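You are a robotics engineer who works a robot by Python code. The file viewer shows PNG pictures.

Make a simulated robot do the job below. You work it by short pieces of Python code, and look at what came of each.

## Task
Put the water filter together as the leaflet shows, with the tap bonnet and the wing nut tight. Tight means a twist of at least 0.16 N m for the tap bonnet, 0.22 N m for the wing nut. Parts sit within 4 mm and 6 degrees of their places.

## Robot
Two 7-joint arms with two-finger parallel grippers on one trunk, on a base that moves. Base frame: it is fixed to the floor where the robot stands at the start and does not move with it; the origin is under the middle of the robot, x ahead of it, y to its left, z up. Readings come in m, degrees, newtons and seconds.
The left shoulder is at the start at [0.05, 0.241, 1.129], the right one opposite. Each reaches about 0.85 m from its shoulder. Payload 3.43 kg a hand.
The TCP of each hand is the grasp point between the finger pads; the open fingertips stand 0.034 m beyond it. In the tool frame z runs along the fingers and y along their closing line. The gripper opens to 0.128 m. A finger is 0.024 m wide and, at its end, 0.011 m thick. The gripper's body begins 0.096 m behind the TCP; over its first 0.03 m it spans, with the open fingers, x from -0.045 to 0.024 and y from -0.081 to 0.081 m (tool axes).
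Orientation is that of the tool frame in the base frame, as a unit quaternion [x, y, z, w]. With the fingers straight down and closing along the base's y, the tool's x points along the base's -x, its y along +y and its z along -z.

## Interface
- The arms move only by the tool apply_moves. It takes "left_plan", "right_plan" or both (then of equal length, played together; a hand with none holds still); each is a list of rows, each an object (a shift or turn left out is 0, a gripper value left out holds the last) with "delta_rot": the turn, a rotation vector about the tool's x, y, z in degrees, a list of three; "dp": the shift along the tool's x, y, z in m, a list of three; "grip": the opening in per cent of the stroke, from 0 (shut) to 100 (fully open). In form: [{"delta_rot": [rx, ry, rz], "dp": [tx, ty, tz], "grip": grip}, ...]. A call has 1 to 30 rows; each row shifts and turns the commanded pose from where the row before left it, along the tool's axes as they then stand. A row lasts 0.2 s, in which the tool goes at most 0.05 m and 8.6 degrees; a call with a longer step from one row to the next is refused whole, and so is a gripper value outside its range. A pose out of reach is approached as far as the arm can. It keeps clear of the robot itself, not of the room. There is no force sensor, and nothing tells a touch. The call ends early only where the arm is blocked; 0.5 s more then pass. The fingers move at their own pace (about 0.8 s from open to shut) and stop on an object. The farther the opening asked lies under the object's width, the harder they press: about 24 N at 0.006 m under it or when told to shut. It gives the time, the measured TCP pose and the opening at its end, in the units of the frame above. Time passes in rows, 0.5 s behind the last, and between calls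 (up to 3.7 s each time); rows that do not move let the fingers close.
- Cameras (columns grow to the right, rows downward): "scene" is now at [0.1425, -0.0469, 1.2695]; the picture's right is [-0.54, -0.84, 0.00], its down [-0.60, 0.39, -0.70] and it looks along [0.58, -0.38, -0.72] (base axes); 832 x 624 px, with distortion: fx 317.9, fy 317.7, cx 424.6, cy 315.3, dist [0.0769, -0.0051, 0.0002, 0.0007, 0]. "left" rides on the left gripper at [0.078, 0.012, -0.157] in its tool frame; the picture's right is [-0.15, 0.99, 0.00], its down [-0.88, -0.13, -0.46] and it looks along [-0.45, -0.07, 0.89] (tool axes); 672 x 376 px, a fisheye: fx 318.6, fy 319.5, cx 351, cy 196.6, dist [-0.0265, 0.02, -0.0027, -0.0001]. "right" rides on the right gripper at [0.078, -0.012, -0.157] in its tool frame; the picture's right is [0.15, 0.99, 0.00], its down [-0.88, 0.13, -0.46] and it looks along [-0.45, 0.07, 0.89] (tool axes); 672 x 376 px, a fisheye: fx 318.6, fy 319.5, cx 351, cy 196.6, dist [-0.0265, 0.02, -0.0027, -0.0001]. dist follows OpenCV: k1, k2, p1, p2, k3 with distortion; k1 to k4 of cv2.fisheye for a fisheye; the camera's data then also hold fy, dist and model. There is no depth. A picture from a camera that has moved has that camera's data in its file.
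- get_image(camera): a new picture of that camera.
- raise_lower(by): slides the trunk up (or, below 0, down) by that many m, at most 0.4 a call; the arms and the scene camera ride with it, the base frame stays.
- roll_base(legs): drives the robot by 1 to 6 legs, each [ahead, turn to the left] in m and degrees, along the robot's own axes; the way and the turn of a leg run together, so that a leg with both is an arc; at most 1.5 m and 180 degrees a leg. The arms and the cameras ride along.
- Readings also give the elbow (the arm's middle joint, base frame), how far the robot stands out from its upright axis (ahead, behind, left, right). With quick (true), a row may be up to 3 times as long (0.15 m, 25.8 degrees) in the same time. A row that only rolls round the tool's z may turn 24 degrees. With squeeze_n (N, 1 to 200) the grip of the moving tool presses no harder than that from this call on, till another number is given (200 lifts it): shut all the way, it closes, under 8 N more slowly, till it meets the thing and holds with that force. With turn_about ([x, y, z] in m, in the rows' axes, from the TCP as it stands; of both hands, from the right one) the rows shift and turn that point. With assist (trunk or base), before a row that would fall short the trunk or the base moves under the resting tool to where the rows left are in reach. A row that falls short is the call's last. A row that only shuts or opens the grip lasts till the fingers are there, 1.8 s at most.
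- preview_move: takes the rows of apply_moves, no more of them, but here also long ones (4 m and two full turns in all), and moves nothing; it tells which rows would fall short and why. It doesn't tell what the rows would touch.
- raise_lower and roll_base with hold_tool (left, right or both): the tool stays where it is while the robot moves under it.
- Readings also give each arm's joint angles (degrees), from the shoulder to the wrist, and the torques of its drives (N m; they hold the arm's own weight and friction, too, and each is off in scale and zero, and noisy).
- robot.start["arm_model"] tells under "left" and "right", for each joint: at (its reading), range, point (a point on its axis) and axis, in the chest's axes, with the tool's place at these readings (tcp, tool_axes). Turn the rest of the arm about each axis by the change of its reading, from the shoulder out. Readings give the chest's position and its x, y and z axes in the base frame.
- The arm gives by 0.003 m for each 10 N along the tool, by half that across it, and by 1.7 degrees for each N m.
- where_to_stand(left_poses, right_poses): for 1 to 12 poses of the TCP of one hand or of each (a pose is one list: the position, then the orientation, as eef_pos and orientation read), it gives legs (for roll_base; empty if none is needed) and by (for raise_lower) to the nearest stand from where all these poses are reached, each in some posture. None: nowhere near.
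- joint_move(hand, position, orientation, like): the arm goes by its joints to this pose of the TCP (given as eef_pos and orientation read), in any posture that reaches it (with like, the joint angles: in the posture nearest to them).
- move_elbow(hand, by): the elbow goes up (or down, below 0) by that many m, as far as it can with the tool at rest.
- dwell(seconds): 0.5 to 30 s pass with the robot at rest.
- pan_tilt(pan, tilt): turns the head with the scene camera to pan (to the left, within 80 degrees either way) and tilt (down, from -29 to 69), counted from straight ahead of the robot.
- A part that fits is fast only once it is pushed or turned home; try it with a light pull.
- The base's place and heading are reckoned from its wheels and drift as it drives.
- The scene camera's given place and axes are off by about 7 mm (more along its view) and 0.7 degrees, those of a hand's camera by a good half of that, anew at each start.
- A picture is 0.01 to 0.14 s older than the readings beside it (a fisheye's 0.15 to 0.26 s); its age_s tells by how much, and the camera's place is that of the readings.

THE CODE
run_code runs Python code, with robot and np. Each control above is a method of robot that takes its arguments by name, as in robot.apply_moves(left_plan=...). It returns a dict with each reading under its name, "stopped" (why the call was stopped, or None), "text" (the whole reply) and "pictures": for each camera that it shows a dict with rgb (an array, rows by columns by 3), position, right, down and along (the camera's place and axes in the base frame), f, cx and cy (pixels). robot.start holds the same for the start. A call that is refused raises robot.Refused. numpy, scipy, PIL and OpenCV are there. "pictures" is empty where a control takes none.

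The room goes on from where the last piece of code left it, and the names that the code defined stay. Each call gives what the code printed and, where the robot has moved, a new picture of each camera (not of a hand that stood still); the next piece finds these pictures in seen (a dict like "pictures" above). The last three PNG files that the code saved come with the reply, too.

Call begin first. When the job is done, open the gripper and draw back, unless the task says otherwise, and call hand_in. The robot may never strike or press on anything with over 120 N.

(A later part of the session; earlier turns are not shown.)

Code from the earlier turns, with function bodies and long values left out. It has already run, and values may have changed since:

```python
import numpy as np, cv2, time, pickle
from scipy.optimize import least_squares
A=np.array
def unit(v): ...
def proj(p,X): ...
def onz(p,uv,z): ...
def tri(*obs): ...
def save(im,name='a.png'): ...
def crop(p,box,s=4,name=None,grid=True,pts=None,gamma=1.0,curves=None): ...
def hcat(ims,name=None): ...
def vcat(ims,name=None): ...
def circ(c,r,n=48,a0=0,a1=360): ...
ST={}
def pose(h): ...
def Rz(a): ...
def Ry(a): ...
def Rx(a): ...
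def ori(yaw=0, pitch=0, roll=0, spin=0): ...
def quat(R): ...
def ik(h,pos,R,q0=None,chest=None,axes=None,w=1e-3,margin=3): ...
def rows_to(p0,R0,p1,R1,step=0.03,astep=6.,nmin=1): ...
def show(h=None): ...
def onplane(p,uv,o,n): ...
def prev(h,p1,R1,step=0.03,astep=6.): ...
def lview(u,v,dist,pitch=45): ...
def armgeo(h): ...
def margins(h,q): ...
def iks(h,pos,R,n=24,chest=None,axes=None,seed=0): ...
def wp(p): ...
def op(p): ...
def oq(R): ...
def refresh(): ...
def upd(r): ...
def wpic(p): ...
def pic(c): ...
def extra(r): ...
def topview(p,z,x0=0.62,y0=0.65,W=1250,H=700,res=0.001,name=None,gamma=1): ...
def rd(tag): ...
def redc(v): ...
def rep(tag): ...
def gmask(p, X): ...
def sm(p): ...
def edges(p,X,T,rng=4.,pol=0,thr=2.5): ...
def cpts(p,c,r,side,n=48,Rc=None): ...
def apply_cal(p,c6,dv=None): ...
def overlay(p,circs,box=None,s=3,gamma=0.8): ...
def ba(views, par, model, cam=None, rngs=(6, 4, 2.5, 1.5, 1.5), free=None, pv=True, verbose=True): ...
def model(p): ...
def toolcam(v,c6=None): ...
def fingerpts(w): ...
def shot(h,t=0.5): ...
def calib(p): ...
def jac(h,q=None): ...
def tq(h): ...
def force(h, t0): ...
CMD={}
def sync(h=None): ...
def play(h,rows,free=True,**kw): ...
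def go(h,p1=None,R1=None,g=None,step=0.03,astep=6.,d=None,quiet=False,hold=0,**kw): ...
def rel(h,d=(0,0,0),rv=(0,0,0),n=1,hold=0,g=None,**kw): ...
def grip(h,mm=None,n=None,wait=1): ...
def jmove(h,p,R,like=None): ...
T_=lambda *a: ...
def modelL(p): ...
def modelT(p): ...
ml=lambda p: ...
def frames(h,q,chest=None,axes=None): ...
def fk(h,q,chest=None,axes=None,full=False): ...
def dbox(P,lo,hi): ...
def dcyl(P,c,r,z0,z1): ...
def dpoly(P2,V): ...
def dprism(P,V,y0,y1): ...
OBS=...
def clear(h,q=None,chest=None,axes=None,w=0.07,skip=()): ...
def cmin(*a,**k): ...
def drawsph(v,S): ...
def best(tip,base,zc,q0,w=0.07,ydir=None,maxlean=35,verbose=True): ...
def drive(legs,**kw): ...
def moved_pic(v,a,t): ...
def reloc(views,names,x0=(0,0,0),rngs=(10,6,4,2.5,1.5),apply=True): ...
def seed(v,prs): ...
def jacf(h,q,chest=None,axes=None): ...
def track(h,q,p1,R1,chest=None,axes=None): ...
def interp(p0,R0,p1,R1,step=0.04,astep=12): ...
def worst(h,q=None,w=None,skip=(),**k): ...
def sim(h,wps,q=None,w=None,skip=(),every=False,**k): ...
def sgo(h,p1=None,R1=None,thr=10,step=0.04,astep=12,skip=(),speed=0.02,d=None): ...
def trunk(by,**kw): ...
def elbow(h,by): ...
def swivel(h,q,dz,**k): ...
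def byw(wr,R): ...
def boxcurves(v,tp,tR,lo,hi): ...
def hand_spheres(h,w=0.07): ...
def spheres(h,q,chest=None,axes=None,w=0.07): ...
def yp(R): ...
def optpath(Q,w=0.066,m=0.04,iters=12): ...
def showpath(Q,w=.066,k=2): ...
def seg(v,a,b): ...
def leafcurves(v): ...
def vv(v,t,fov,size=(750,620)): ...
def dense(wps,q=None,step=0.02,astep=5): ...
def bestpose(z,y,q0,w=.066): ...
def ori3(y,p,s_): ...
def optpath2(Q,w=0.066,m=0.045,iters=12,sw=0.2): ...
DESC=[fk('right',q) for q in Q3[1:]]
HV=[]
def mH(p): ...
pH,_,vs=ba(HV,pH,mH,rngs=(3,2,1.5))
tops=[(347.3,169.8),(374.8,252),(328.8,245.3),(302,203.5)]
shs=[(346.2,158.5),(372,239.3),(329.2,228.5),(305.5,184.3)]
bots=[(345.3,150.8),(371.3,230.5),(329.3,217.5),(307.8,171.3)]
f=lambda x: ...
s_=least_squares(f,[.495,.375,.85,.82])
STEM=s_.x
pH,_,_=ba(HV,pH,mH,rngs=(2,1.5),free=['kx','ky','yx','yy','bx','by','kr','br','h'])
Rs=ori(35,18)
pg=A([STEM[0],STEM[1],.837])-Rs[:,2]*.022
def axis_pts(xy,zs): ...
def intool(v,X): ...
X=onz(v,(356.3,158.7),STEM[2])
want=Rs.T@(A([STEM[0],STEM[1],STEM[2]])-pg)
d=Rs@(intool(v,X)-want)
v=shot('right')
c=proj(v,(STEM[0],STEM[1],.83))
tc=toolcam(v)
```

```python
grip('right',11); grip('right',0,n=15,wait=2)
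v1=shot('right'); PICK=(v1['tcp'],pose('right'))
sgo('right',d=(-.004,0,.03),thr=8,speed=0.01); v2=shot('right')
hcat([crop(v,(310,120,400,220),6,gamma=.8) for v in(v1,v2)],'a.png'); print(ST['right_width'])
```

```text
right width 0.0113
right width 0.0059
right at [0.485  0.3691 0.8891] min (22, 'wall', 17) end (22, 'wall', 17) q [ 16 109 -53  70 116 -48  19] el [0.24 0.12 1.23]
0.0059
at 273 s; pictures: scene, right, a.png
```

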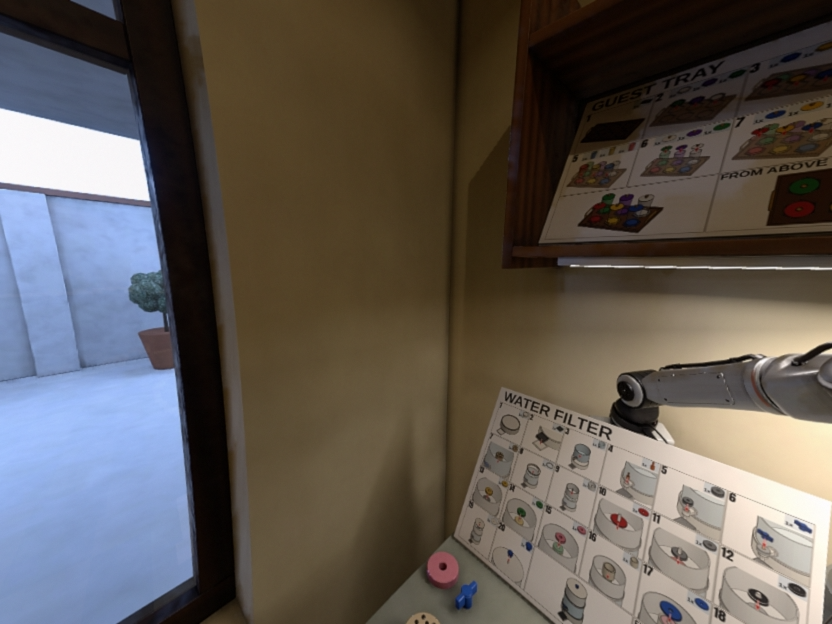

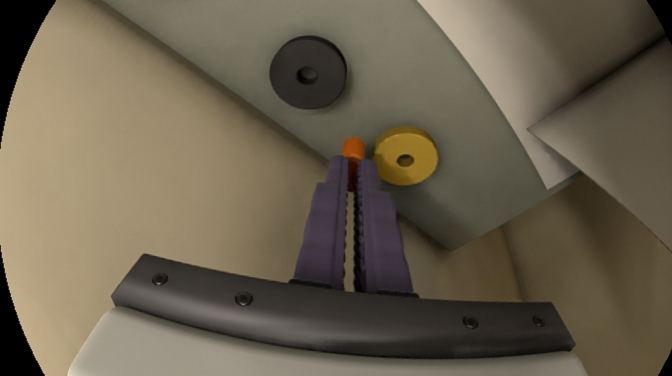

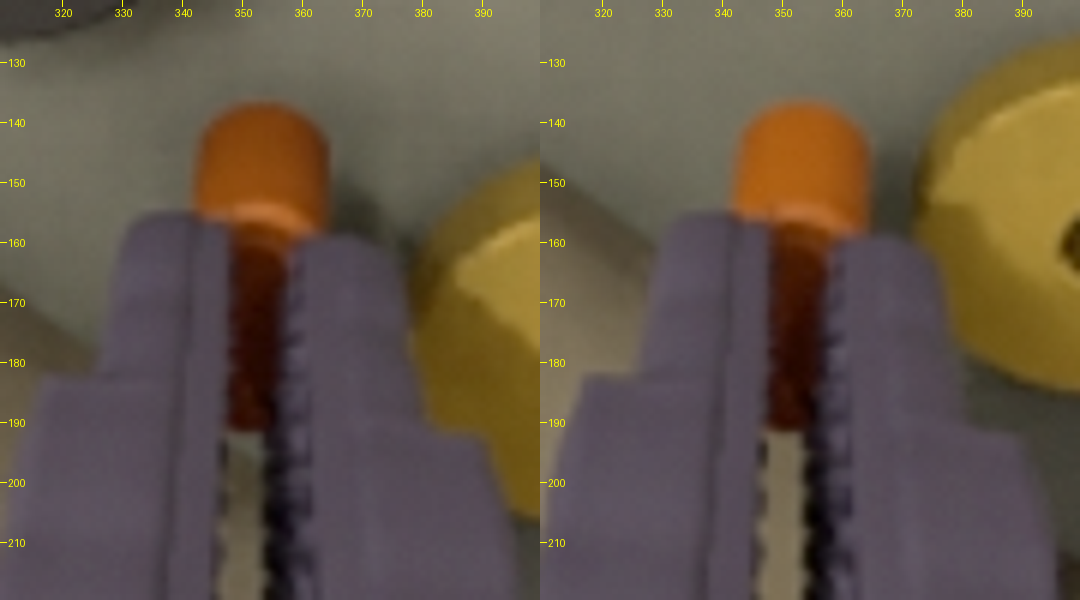

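```python
FRONT=[((0.13,0.47,1.00),ori(73,18)),((0.21,0.515,1.08),ori(65,48)),((0.30,0.52,1.14),ori(64,65)),((0.39,0.515,1.155),ori(65,71))]
PATH=FRONT+[DESC[i] for i in(1,3,5,7,8,9,10,11,12,13)]
import io,contextlib
def follow(P,thr=15,speed=0.02):
    ws=[]
    for p,R in P:
        with contextlib.redirect_stdout(io.StringIO()) as f: sgo('right',p,R,thr=thr,step=0.05,speed=speed)
        o=f.getvalue(); ws.append(o.split('min ')[1].split(' end')[0])
        if 'NOTE' in o or 'STOP' in o: print(o)
    print(ws); print(o)
sgo('right',(0.468,0.36,0.892),ori(45,14),thr=12,speed=0.01)
follow(PATH[::-1])
sgo('right',(0.095,0.44,0.90),Rz(35)@PICK[0][1]); v=shot('right'); print(ST['right_width'])
```

```text
right at [0.4673 0.3595 0.8929] min (24, 'leaf', 47) end (24, 'leaf', 47) q [ 20 110 -56  71 120 -52   6] el [0.23 0.12 1.23]
Traceback (most recent call last):
  File "code59", line 13, in <module>
    follow(PATH[::-1])
    ~~~~~~^^^^^^^^^^^^
  File "code59", line 8, in follow
    with contextlib.redirect_stdout(io.StringIO()) as f: sgo('right',p,R,thr=thr,step=0.05,speed=speed)
                                                         ~~~^^^^^^^^^^^^^^^^^^^^^^^^^^^^^^^^^^^^^^^^^^^
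RuntimeError: not safe: (13, 'shelf', 15) err 0.000 at [0.4508 0.3286 0.9799] q [ 22. 119. -53.  68. 130. -69.  15.]
at 279 s; pictures: scene, right
```

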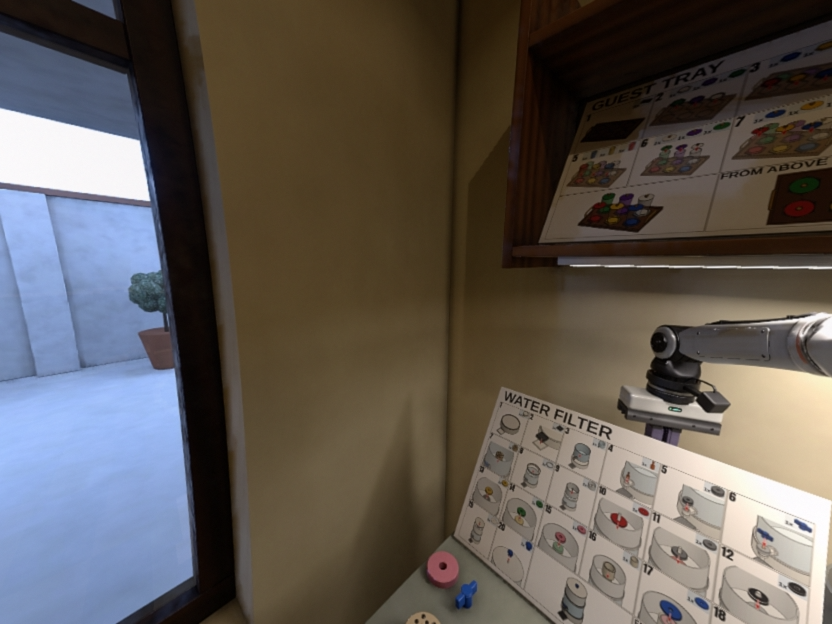

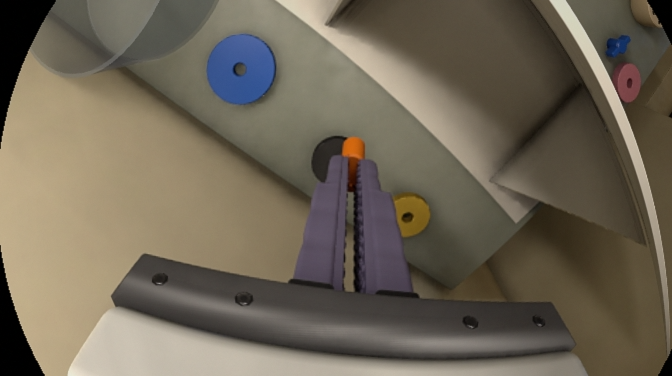

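```python
elbow('right',1.205-ST['right_elbow'][2])
follow((FRONT+[DESC[i] for i in(1,3,5,7,8)])[::-1])
sgo('right',(0.095,0.44,0.90),Rz(35)@PICK[0][1]); v=shot('right'); print(ST['right_width'])
```

```text
elbow [0.2369 0.0769 1.2044] None [] [ 51 109 -61  66 106 -86  18] (36, 'leaf', 39)
["(37, 'wall', 17)", "(44, 'wall', 17)", "(44, 'shelf', 9)", "(40, 'shelf', 9)", "(41, 'leaf', 47)", "(40, 'shelf', 9)", "(45, 'shelf', 9)", "(67, 'leaf', 53)", "(71, 'leaf', 6)"]
right at [0.1292 0.47   1.0009] min (71, 'leaf', 6) end (71, 'leaf', 6) q [ 53  93 -37 124  87 -90  48] el [0.25 0.14 1.16]

right at [0.0919 0.4388 0.8994] min (74, 'leaf', 6) end (74, 'leaf', 6) q [ 42  96 -49 136  72 -73  64] el [0.25 0.14 1.16]
0.0059
at 300 s; pictures: scene, right
```

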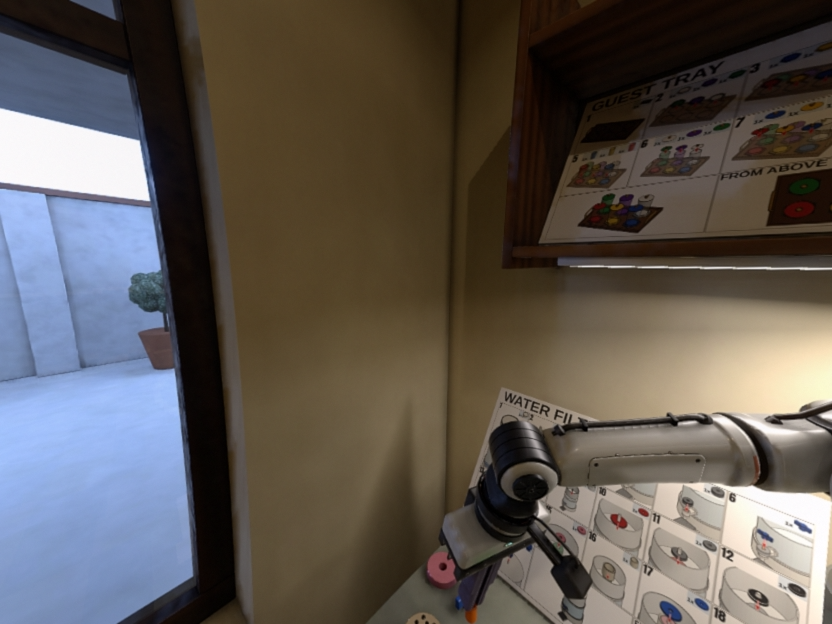

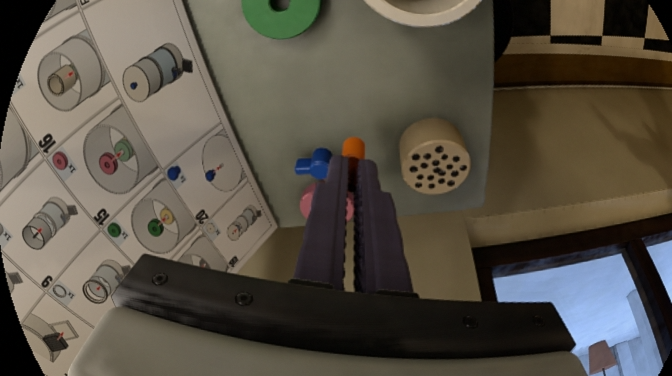

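```python
lib14=r'''
def tqavg(h,n=2):
    T=[tq(h)]
    for i in range(n-1): upd(robot.dwell(seconds=0.5)); T.append(tq(h))
    return np.mean(T,0)
def push(h,maxd,F=2.5,step=0.001,dirv=(0,0,-1),t0=None,verbose=True,first=True):
    dirv=unit(dirv); out=[]; tot=0
    if first: rel(h,dirv*min(step,0.001),hold=1,free=False); tot+=min(step,0.001)
    t0=tqavg(h) if t0 is None else t0; ST['t0']=t0; hit=False
    while tot<maxd-1e-6:
        r=rel(h,dirv*step,hold=1,free=False); tot+=step; f=force(h,t0)
        out.append('%.1f:%.1f/%s'%(CMD[h][0][2]*1000,pose(h)[0][2]*1000,np.round(f,1)))
        if r['stopped'] or f@dirv>F or np.linalg.norm(f)>max(3*F,8): hit=True; break
    if verbose: print('push',hit,' '.join(out[-7:]))
    return hit
'''
open('lib14.py','w').write(lib14); exec(lib14)
print(PICK[0][0],PICK[1][0])
go('right',(0.097,0.442,0.866),step=0.01)
hit=push('right',0.011,F=2)
```

```text
[0.4898 0.3679 0.8594] [0.4885 0.3693 0.8605]
right at [0.0983 0.4439 0.8644] err [ 1.3  1.9 -1.6] [-0.  -0.   0.1] w 0.0059 q [ 38  94 -53 134  66 -69  65]
push True 863.5:863.1/[-0.1  0.6 -1.1] 862.5:861.0/[ 0.1  0.7 -1.3] 861.5:860.2/[ 0.3 -1.1  1.8] 860.5:860.3/[ 0.1 -0.3 -0.2] 859.5:860.3/[-0.  -0.4 -1.1] 858.5:860.2/[-0.8 -0.5 -2.9]
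at 305 s; pictures: scene, right
```

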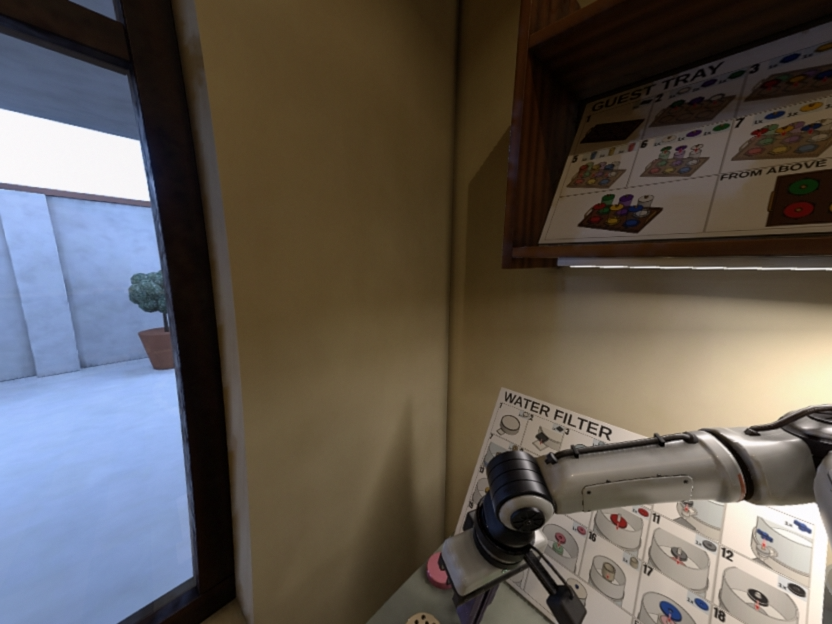

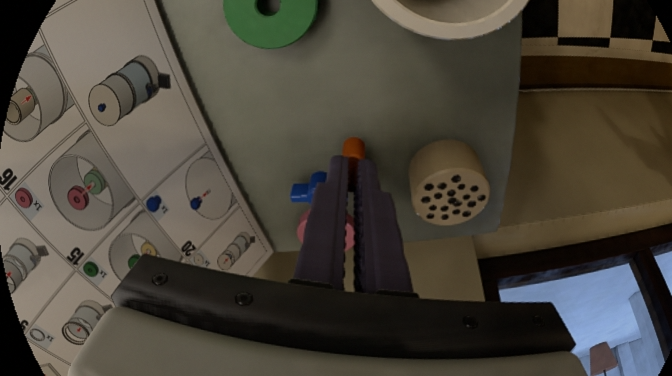

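```python
rel('right',(0,0,.0012),hold=1,free=False); grip('right',10); grip('right',24)
go('right',d=(0,0,.04),step=.01); v=shot('right'); crop(v,(280,80,440,200),5,'a.png',gamma=.8)
DISC={'yellow':(.4812,.4204),'black':(.4797,.3166),'blue':(.4616,.1783)}
def discpose(xy,yw,pt,zb=0.8015):
    R=ori(yw,pt); c=A([xy[0],xy[1],zb+.005]); p=c-R@[0.003,0,0.03]
    p[2]=zb+.034*np.cos(np.radians(pt))+.012*abs(np.sin(np.radians(pt))); return p,R
for k,xy in DISC.items():
    res=[]
    for yw in range(10,90,10):
        for pt in(0,5,10,15,20,25):
            p,R=discpose(xy,yw,pt); q,e=track('right',[22,108,-57,70,120,-55,0],p,R)
            if e<0.001: res.append((worst('right',q,w=.086 if k=='blue' else .068),yw,pt,q.round(0)))
    res.sort(key=lambda r:-r[0][0]); print(k); [print('  ',r) for r in res[:4]]
```

```text
right width 0.01
right width 0.0242
right at [0.095  0.4426 0.8994] err [-2.4  0.  -0.3] [-0.1  0.1  0.1] w 0.0242 q [ 42  96 -48 135  73 -73  63]
yellow
   ((3, 'leaf', 12), 60, 20, array([ 23.,  98., -54.,  62., 116., -47., -10.]))
   ((3, 'leaf', 12), 70, 25, array([ 31., 100., -67.,  63., 129., -41., -30.]))
   ((-1, 'leaf', 12), 50, 15, array([ 18.,  93., -40.,  58., 103., -58.,   4.]))
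   ((-1, 'leaf', 11), 50, 20, array([ 19.,  99., -50.,  65., 110., -46.,   6.]))
black
   ((21, 'leaf', 11), 30, 10, array([ 19., 107., -63.,  67., 123., -50.,  16.]))
   ((20, 'leaf', 11), 20, 10, array([ 16., 107., -60.,  68., 121., -50.,  29.]))
   ((19, 'leaf', 11), 10, 10, array([ 13., 106., -57.,  68., 119., -51.,  40.]))
   ((17, 'wall', 41), 10, 5, array([ 13., 102., -53.,  59., 120., -60.,  35.]))
blue
   ((16, 'wall', 17), 60, 10, array([ 43., 120., -98.,  76., 140., -44., -37.]))
   ((15, 'clear', 50), 30, 0, array([ 30., 114., -89.,  67., 141., -54.,  -5.]))
   ((15, 'clear', 49), 40, 5, array([ 34., 118., -92.,  74., 139., -47., -14.]))
   ((15, 'wall', 17), 50, 5, array([ 36., 117., -93.,  73., 139., -48., -24.]))
at 310 s; pictures: scene, right, a.png
```

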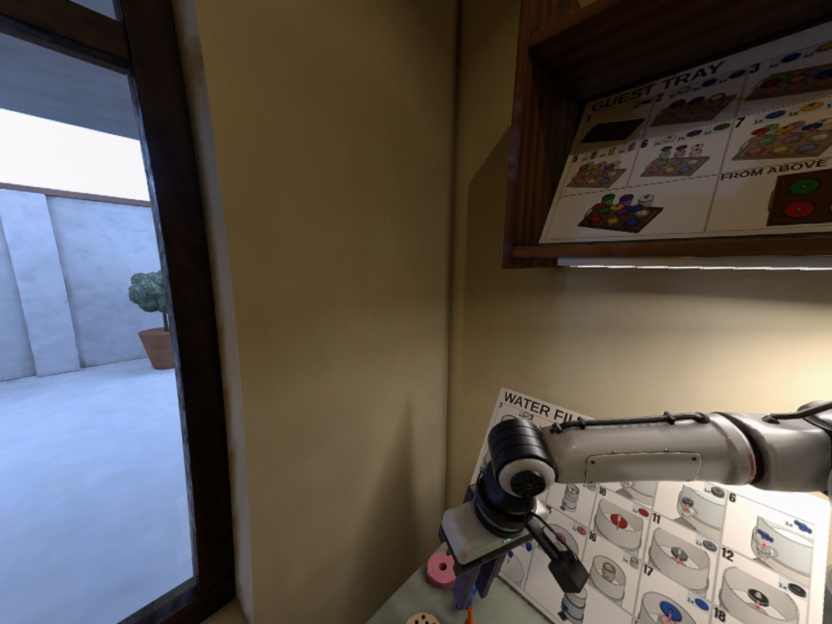

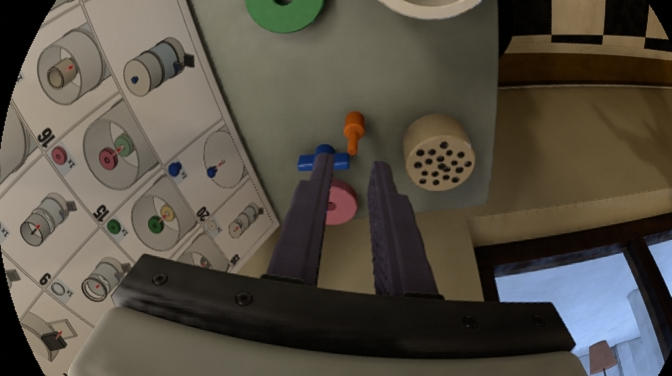

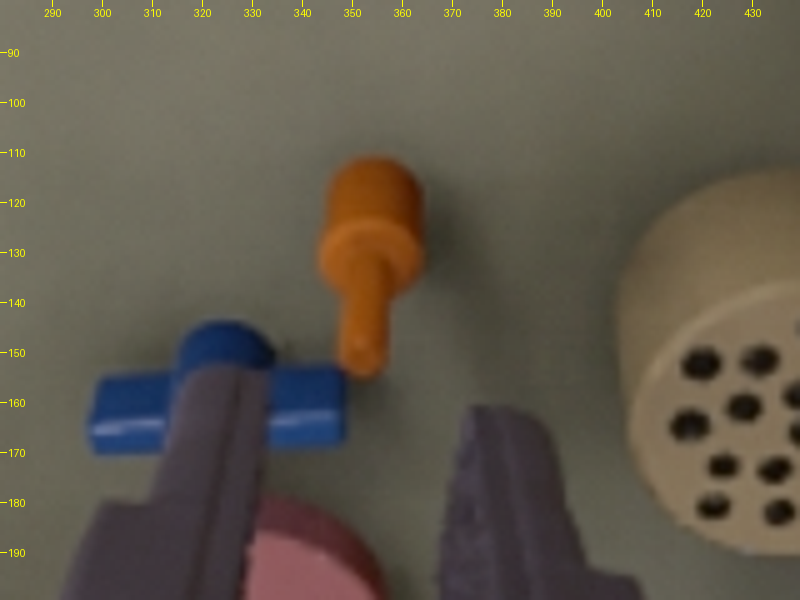

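```python
STEM2=onz(v,(352,151),STEM[2]); print(STEM2)
for yw,pt in((40,12),(45,15),(50,15),(55,18),(60,20)):
    p,R=discpose(DISC['yellow'],yw,pt); q,e=track('right',[22,108,-57,70,120,-55,0],p,R)
    for z in(1.20,1.22,1.235):
        q1=swivel('right',q,z-frames('right',q)[2][3][2]); print(yw,pt,z,cmin('right',q1,w=.068),q1.round(0))
sgo('right',*PATH[0]); grip('right',68)
follow(PATH[1:])
```

```text
[0.0997 0.4491 0.8454]
40 12 1.2 {'wall': (15, 17), 'leaf': (0, 12)} [ 130.   87. -152.   54.  102.  -62.   14.]
40 12 1.22 {'wall': (15, 17), 'leaf': (0, 12)} [ 130.   87. -152.   54.  102.  -62.   14.]
40 12 1.235 {'wall': (15, 17), 'leaf': (0, 12)} [ 130.   87. -152.   54.  102.  -62.   14.]
45 15 1.2 {'wall': (14, 53), 'leaf': (11, 11), 'prop': (58, 58)} [-26. 104. -19.  59. 128. -46.   4.]
45 15 1.22 {'wall': (14, 53), 'leaf': (15, 11), 'prop': (58, 58)} [-34. 111. -24.  59. 147. -41.  -4.]
45 15 1.235 {'wall': (14, 53), 'leaf': (16, 10), 'prop': (58, 58)} [-42. 118. -30.  59. 168. -38. -15.]
50 15 1.2 {'wall': (11, 17), 'leaf': (13, 11), 'prop': (57, 58)} [-26. 105. -20.  58. 132. -46.  -4.]
50 15 1.22 {'wall': (11, 17), 'leaf': (17, 11), 'prop': (57, 58)} [-36. 111. -25.  58. 152. -41. -13.]
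50 15 1.235 {'wall': (11, 17), 'leaf': (18, 11), 'prop': (57, 58)} [-41. 116. -29.  58. 166. -40. -20.]
55 18 1.2 {'wall': (10, 53), 'leaf': (10, 11), 'prop': (56, 58)} [-14. 103. -30.  61. 130. -43.  -9.]
55 18 1.22 {'wall': (10, 53), 'leaf': (14, 11), 'prop': (56, 58)} [-26. 109. -30.  61. 148. -38. -17.]
55 18 1.235 {'wall': (10, 53), 'leaf': (16, 11), 'prop': (56, 58)} [-35. 115. -33.  61. 167. -36. -27.]
60 20 1.2 {'wall': (8, 53), 'leaf': (10, 11), 'prop': (55, 58)} [ -7. 103. -37.  62. 133. -41. -16.]
60 20 1.22 {'wall': (8, 53), 'leaf': (13, 11), 'prop': (55, 58)} [-22. 109. -35.  62. 151. -36. -26.]
60 20 1.235 {'wall': (8, 53), 'leaf': (15, 11), 'prop': (55, 58)} [-29. 112. -35.  62. 165. -35. -33.]
right at [0.1312 0.4713 1.001 ] min (70, 'leaf', 6) end (70, 'leaf', 6) q [ 50  93 -34 124  87 -90  48] el [0.25 0.14 1.16]
right width 0.0684
["(74, 'shelf', 8)", "(45, 'leaf', 53)", "(43, 'shelf', 9)", "(42, 'leaf', 47)", "(42, 'leaf', 47)", "(39, 'wall', 53)", "(40, 'wall', 17)", "(37, 'wall', 17)", "(36, 'wall', 18)", "(33, 'wall', 9)", "(29, 'wall', 18)", "(25, 'leaf', 47)", "(27, 'leaf', 47)"]
right at [0.4465 0.3571 0.887 ] min (27, 'leaf', 47) end (27, 'leaf', 47) q [ 49 105 -69  70 108 -66   1] el [0.24 0.1  1.19]
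at 334 s; pictures: scene, right
```

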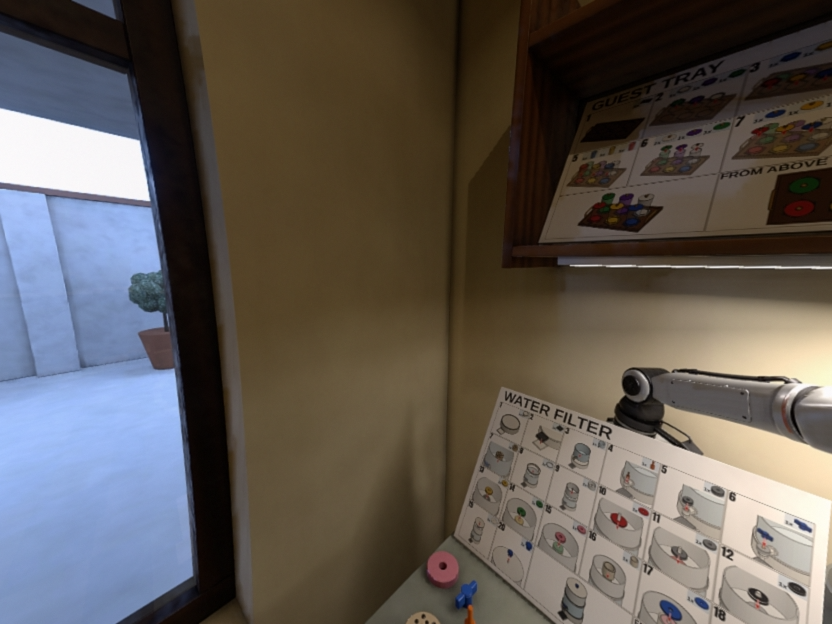

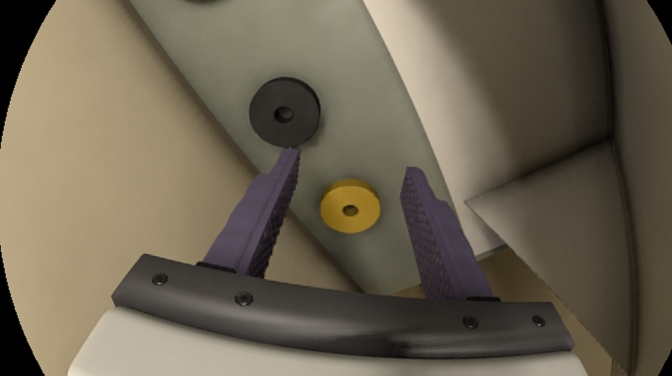

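```python
lib15=r'''
def loc(v,xy,z,r,h=None,rngs=(5,3,2,1.5),side='far2',hs='near',extra_=None,verbose=True,pol=0):
    x=A(xy[:2],float); sm(v)
    cs=[(z,r,side,pol)]+([(z,h,hs,0)] if h else [])+[tuple(e)+(0,)*(4-len(e)) for e in (extra_ or [])]
    for rng in rngs:
        ob=[]
        for zz,rr,sd,pl in cs:
            u,X,T=cpts(v,(x[0],x[1],zz),rr,sd,n=int(np.clip(rr*2000,24,120)))
            if len(u)==0: continue
            e,n,ok=edges(v,X,T,rng,pl); ob.append((A([0,0,zz])+rr*u[ok],e[ok],n[ok]))
        U=np.vstack([o[0] for o in ob]); E=np.vstack([o[1] for o in ob]); N=np.vstack([o[2] for o in ob])
        f=lambda y:((proj(v,U+[y[0]/1000,y[1]/1000,0]).reshape(-1,2)-E)*N).sum(1)
        s=least_squares(f,x*1000,loss='cauchy',f_scale=max(.4,rng/4)); x=s.x/1000
    if verbose: print('loc',(x*1000).round(1),'shift',((x-A(xy[:2]))*1000).round(1),'n',len(U),'res %.2f'%np.median(np.abs(s.fun)))
    return x
def aim(h,v,p):
    # commanded position that brings the tool, as seen in picture v, to p
    return CMD[h][0]+(A(p)-v['tcp'][0])
'''
open('lib15.py','w').write(lib15); exec(lib15)
elbow('right',1.25-ST['right_elbow'][2])
p,R=discpose(DISC['yellow'],45,15)
sim('right',[(p+[0,0,.03],R),(p,R)])
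sgo('right',p+[0,0,.03],R,thr=10,speed=.012); v=shot('right'); xy=loc(v,DISC['yellow'],.813,.0267,.0072)
p,R=discpose(xy,45,15); sim('right',[(p,R)]); overlay(v,[((*xy,.813),.0267)],(280,70,430,210),5).save('a.png')
```

```text
elbow [0.234  0.1332 1.2486] None [] [  9 112 -52  70 134 -53  -8] (27, 'leaf', 47)
sim [0.478 0.417 0.867] min (13, 'wall', 53) end (13, 'wall', 53) err 0 [-10. 102. -24.  59. 117. -53.   7.] el [0.24 0.16 1.2 ]
sim [0.478 0.417 0.837] min (6, 'leaf', 11) end (6, 'leaf', 11) err 0 [-16.  98. -16.  58. 113. -52.   8.] el [0.25 0.16 1.17]
right at [0.4775 0.4165 0.8661] min (14, 'wall', 53) end (14, 'wall', 53) q [-11 103 -24  60 119 -53   7] el [0.24 0.17 1.2 ]
loc [480.5 419.5] shift [-0.7 -0.9] n 40 res 0.23
sim [0.477 0.416 0.837] min (7, 'leaf', 11) end (7, 'leaf', 11) err 0 [-17.  99. -18.  59. 115. -51.   8.] el [0.25 0.17 1.18]
at 339 s; pictures: scene, right, a.png
```

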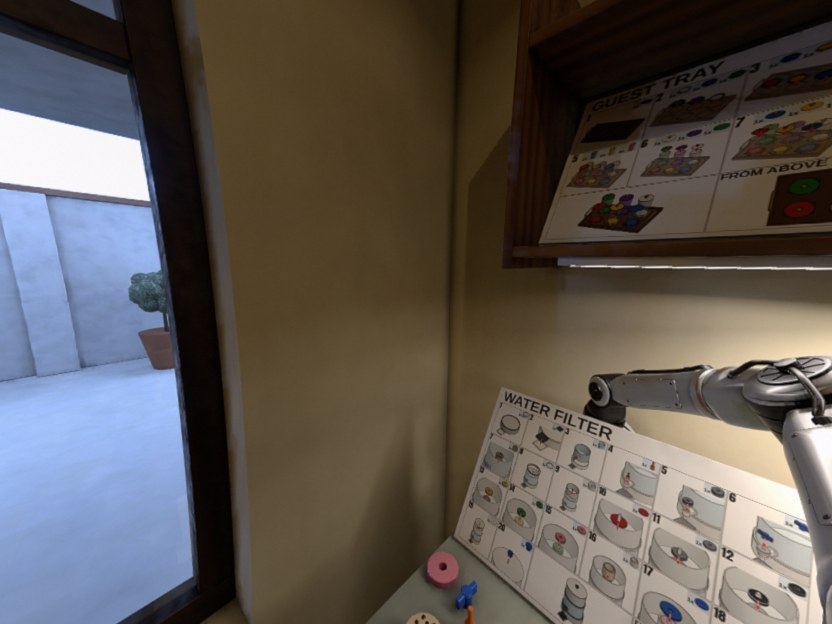

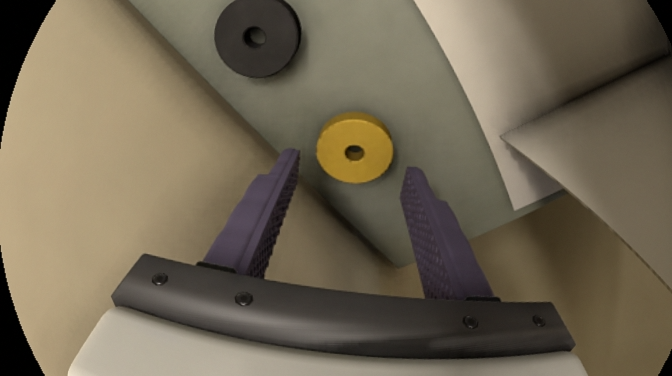

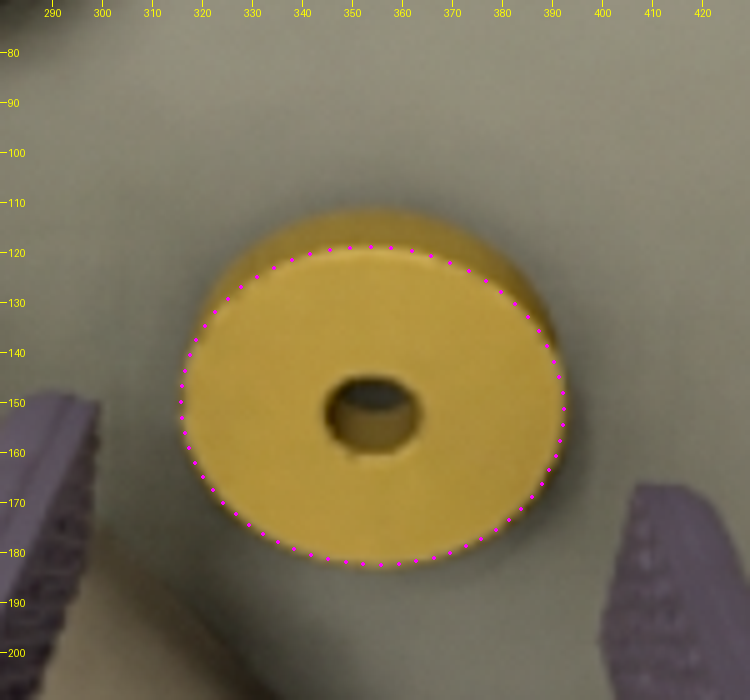

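```python
elbow('right',0.035)
sim('right',[(p,R)])
sgo('right',p+[0,0,.008],R,thr=10,speed=.01); sgo('right',p,R,thr=10,speed=.004)
v=shot('right'); xy=loc(v,xy,.813,.0267,.0072); print(intool(v,(*xy,.807))*1000)
grip('right',0,n=20,wait=2); v1=shot('right'); PICK=(v1['tcp'],pose('right'))
sgo('right',d=(-.003,-.003,.03),thr=8,speed=0.01); v2=shot('right')
hcat([crop(v,(290,110,420,230),5,gamma=.8) for v in(v1,v2)],'a.png'); print(ST['right_width'])
```

```text
elbow [0.2344 0.1953 1.2299] None [] [-25 111 -27  60 140 -45  -1] (15, 'wall', 53)
sim [0.477 0.416 0.837] min (13, 'leaf', 11) end (13, 'leaf', 11) err 0 [-32. 108. -21.  58. 139. -43.  -1.] el [0.24 0.2  1.21]
right at [0.4775 0.4141 0.8453] min (14, 'wall', 53) end (14, 'wall', 53) q [-28 108 -23  59 136 -44   0] el [0.24 0.19 1.21]
right at [0.478  0.416  0.8371] min (13, 'leaf', 11) end (13, 'leaf', 11) q [-30 107 -20  58 136 -44   0] el [0.24 0.19 1.21]
loc [480.1 419.5] shift [-0.4 -0. ] n 40 res 0.27
[ 2.4209  1.4615 29.1274]
right width 0.0529
right at [0.4747 0.4117 0.8666] min (19, 'wall', 17) end (19, 'wall', 17) q [-21 110 -29  61 136 -46   1] el [0.24 0.19 1.23]
0.0529
at 346 s; pictures: scene, right, a.png
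```

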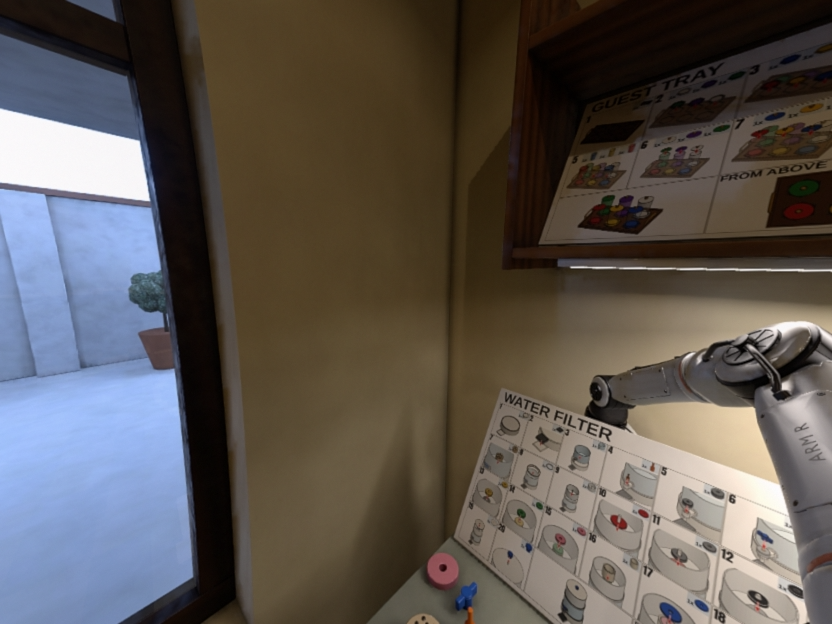

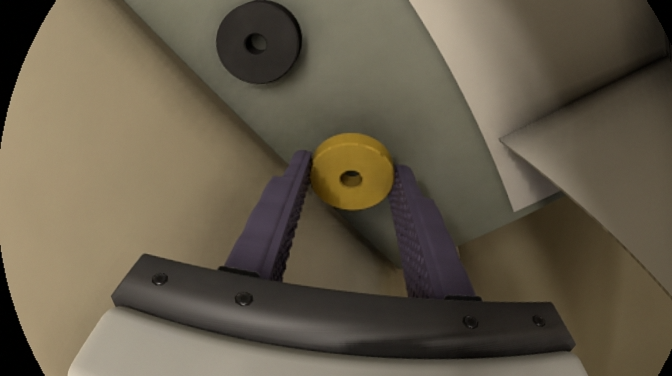

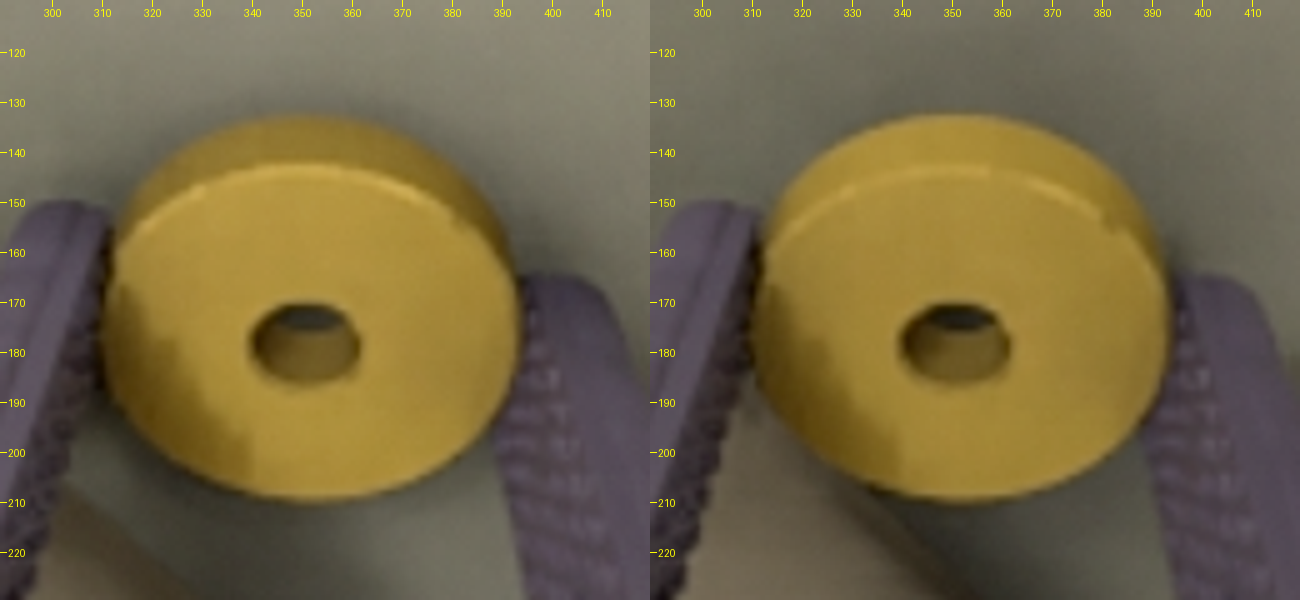

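```python
sgo('right',*PATH[-1],thr=12); elbow('right',1.195-ST['right_elbow'][2])
follow(PATH[-2::-1])
pl,Rl=discpose((0.048,0.408),80,15)
sim('right',[(pl+[0,0,.08],Rl),(pl,Rl)]); print(ST['right_width'])
```

```text
right at [0.448  0.3582 0.8853] min (23, 'wall', 17) end (28, 'leaf', 47) q [  2 114 -51  69 141 -51 -11] el [0.23 0.14 1.26]
elbow [0.2398 0.0999 1.1972] None [] [ 40 106 -64  69 113 -63   0] (28, 'leaf', 47)
["(23, 'leaf', 47)", "(30, 'leaf', 47)", "(33, 'leaf', 40)", "(37, 'wall', 18)", "(40, 'wall', 17)", "(40, 'shelf', 15)", "(38, 'shelf', 14)", "(36, 'shelf', 14)", "(39, 'shelf', 13)", "(40, 'shelf', 9)", "(45, 'shelf', 9)", "(51, 'leaf', 53)", "(60, 'shelf', 8)"]
right at [0.1308 0.4686 1.0016] min (60, 'shelf', 8) end (80, 'leaf', 6) q [ 36  95 -21 124  88 -88  48] el [0.25 0.14 1.17]

sim [0.047 0.403 0.917] min (51, 'sleeve', 53) end (51, 'sleeve', 53) err 3 [ 30.  99. -33. 144.  79. -75.  61.] el [0.25 0.13 1.18]
sim [0.047 0.403 0.837] min (28, 'sleeve', 51) end (28, 'sleeve', 51) err 2 [ 21.  93. -43. 142.  60. -68.  66.] el [0.25 0.15 1.15]
0.0529
at 369 s; pictures: scene, right
```

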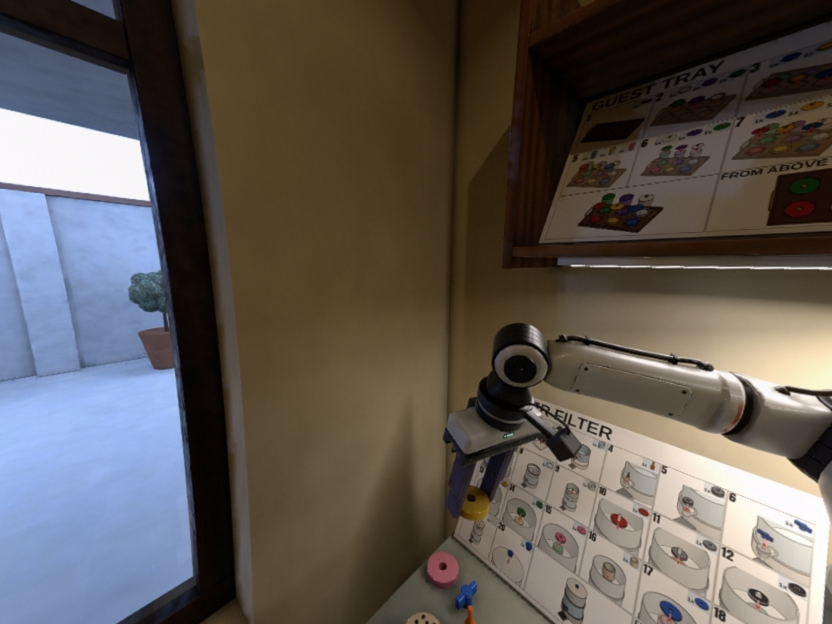

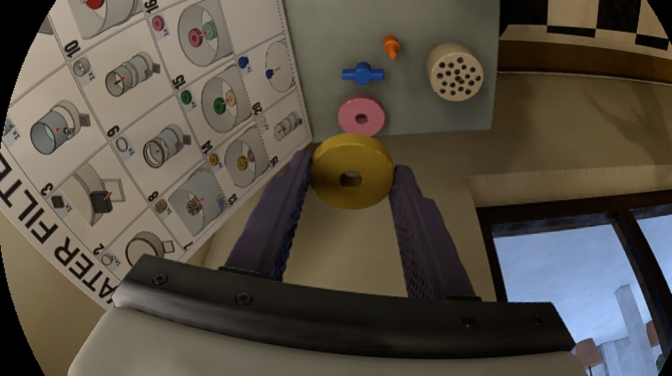

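```python
pl,Rl=discpose((0.127,0.399),85,15)
sgo('right',pl+[0,0,.075],Rl); sgo('right',pl+[0,0,.007],Rl,speed=.012)
push('right',0.011,F=2); rel('right',(0,0,.001),hold=1,free=False)
grip('right',66); go('right',d=(0,0,.07),step=.012); v=shot('right')
YEL=loc(v,(0.127,0.399),.813,.0267,.0072); overlay(v,[((*YEL,.813),.0267)],(250,30,450,200),4).save('a.png')
```

```text
right at [0.1269 0.3949 0.9133] min (50, 'shelf', 8) end (50, 'shelf', 8) q [ 38 116 -50 136  88 -56  35] el [0.22 0.07 1.25]
right at [0.127  0.3945 0.8433] min (34, 'sleeve', 56) end (34, 'sleeve', 56) q [ 32 109 -59 134  72 -48  43] el [0.24 0.1  1.22]
push True 841.1:841.0/[-0.2  0.  -0.3] 840.1:840.6/[-0.3  0.3 -0.8] 839.1:839.0/[-0.3  0.1 -0.5] 838.1:839.0/[-0.2  0.  -0.3] 837.1:836.8/[ 0.   0.2 -0.5] 836.1:837.1/[-0.5 -0.1 -0.7] 835.1:837.1/[-1.3 -0.1 -4.3]
right width 0.0663
right at [0.1273 0.3952 0.9081] err [0.6 0.9 2. ] [ 0.1  0.1 -0. ] w 0.0668 q [ 36 116 -50 136  88 -55  35]
loc [129.5 399.8] shift [2.5 0.8] n 38 res 0.20
at 382 s; pictures: scene, right, a.png
```

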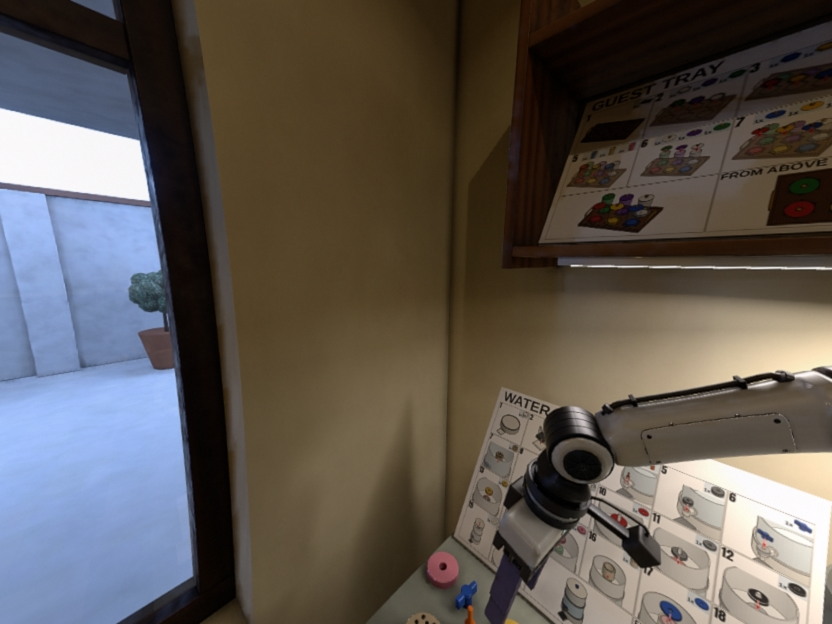

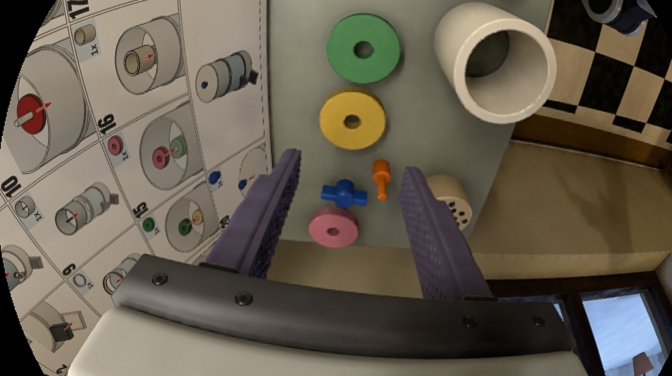

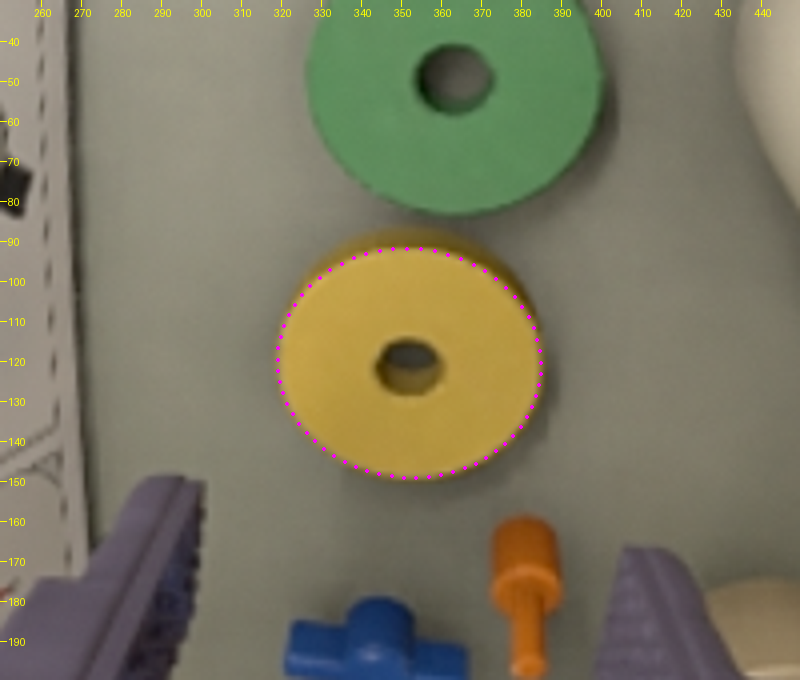

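```python
sgo('right',*PATH[0]); 
if abs(ST['right_elbow'][2]-1.155)>0.01: elbow('right',1.155-ST['right_elbow'][2])
grip('right',70); follow(PATH[1:-1])
elbow('right',1.235-ST['right_elbow'][2])
p,R=discpose(DISC['black'],30,10)
sim('right',[((.46,.315,.878),ori(42,7)),(p+[0,0,.025],R),(p,R)])
sgo('right',(.46,.315,.878),ori(42,7),thr=12,speed=.012)
sgo('right',p+[0,0,.025],R,thr=12,speed=.012); v=shot('right'); xy=loc(v,DISC['black'],.813,.0267,.0072)
p,R=discpose(xy,30,10); sim('right',[(p,R)])
```

```text
right at [0.1295 0.4668 0.9982] min (52, 'shelf', 8) end (82, 'leaf', 6) q [ 35  96 -21 125  88 -87  49] el [0.25 0.14 1.17]
elbow [0.2477 0.1424 1.165 ] None [] [ 41  94 -26 125  88 -88  48] (77, 'leaf', 6)
right width 0.0696
["(60, 'shelf', 8)", "(45, 'leaf', 53)", "(42, 'shelf', 9)", "(40, 'shelf', 13)", "(38, 'shelf', 13)", "(38, 'shelf', 14)", "(40, 'wall', 17)", "(38, 'wall', 17)", "(36, 'wall', 18)", "(34, 'wall', 9)", "(29, 'leaf', 47)", "(23, 'leaf', 47)"]
right at [0.4385 0.3181 0.9006] min (23, 'leaf', 47) end (23, 'leaf', 47) q [ 42 106 -64  66 112 -76   0] el [0.24 0.1  1.2 ]

elbow [0.2359 0.1178 1.235 ] None [] [ 18 110 -54  66 127 -68  -4] (23, 'leaf', 47)
sim [0.46  0.315 0.878] min (22, 'leaf', 47) end (25, 'wall', 17) err 0 [ 19. 111. -60.  70. 126. -56.   3.] el [0.23 0.11 1.24]
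sim [0.478 0.315 0.862] min (22, 'wall', 17) end (22, 'wall', 17) err 0 [ 16. 110. -60.  68. 126. -51.  15.] el [0.24 0.12 1.23]
sim [0.478 0.315 0.837] min (21, 'leaf', 11) end (21, 'leaf', 11) err 0 [ 15. 107. -61.  67. 125. -49.  15.] el [0.24 0.13 1.22]
right at [0.4613 0.314  0.8773] min (23, 'wall', 17) end (23, 'wall', 17) q [ 20 111 -61  69 126 -56   3] el [0.23 0.11 1.24]
right at [0.4801 0.3146 0.8608] min (19, 'wall', 17) end (19, 'wall', 17) q [ 17 109 -61  67 125 -52  15] el [0.24 0.12 1.23]
loc [479.5 316. ] shift [-0.2 -0.6] n 38 res 0.41
sim [0.478 0.315 0.837] min (21, 'leaf', 11) end (21, 'leaf', 11) err 0 [ 16. 107. -62.  67. 124. -49.  16.] el [0.24 0.12 1.21]
at 412 s; pictures: scene, right
```

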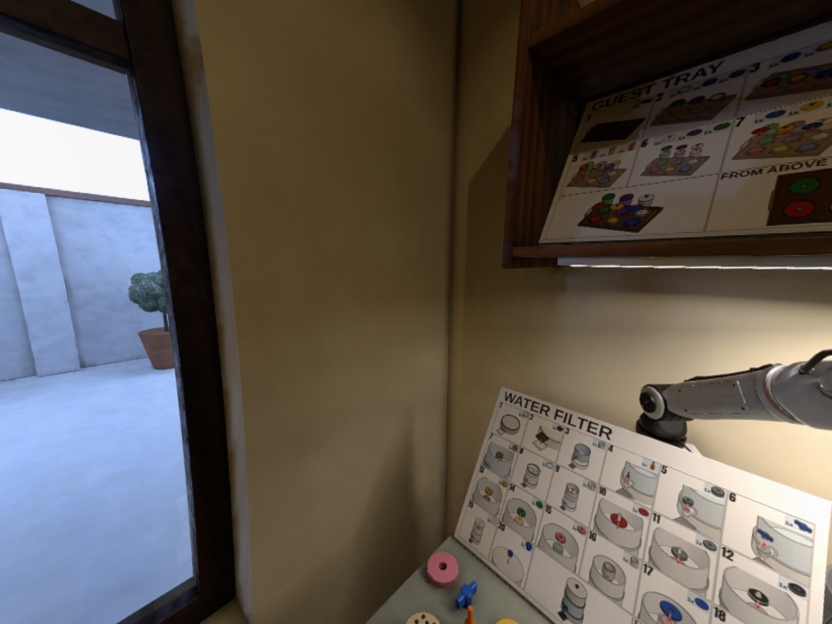

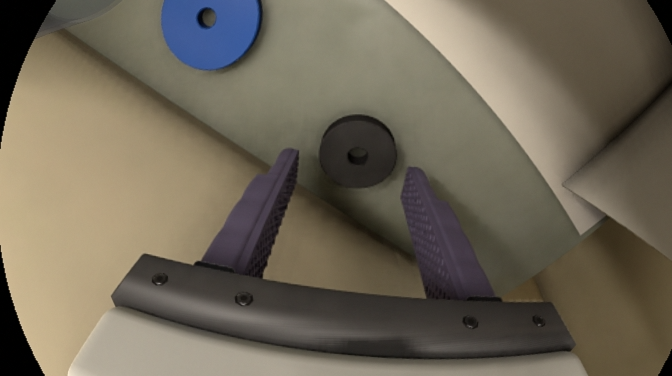

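```python
sgo('right',p+[0,0,.008],R,thr=10,speed=.01); v=shot('right'); xy=loc(v,xy,.813,.0267,.0072); p,R=discpose(xy,30,10)
sgo('right',aim('right',v,p),R,thr=10,speed=.004)
v=shot('right'); xy=loc(v,xy,.813,.0267,.0072); print(intool(v,(*xy,.807))*1000)
grip('right',0,n=20,wait=2); v1=shot('right'); PICK=(v1['tcp'],pose('right'))
sgo('right',d=(-.003,0,.025),thr=8,speed=0.01); v2=shot('right')
hcat([crop(v,(290,110,420,230),4,gamma=.6) for v in(v1,v2)],'a.png'); print(ST['right_width'])
```

```text
right at [0.4801 0.3129 0.8442] min (19, 'wall', 17) end (19, 'wall', 17) q [ 17 107 -62  67 125 -50  15] el [0.24 0.12 1.22]
loc [480.  316.9] shift [0.5 0.9] n 38 res 0.28
right at [0.4773 0.3174 0.8372] min (20, 'leaf', 11) end (20, 'leaf', 11) q [ 16 107 -62  67 124 -49  16] el [0.24 0.12 1.22]
loc [480.3 317.7] shift [0.3 0.8] n 39 res 0.27
[ 2.4563 -0.6633 29.2741]
right width 0.0519
right at [0.4714 0.3164 0.8609] min (27, 'wall', 17) end (27, 'wall', 17) q [ 15 110 -61  69 126 -50  16] el [0.24 0.12 1.24]
0.0519
at 418 s; pictures: scene, right, a.png
```

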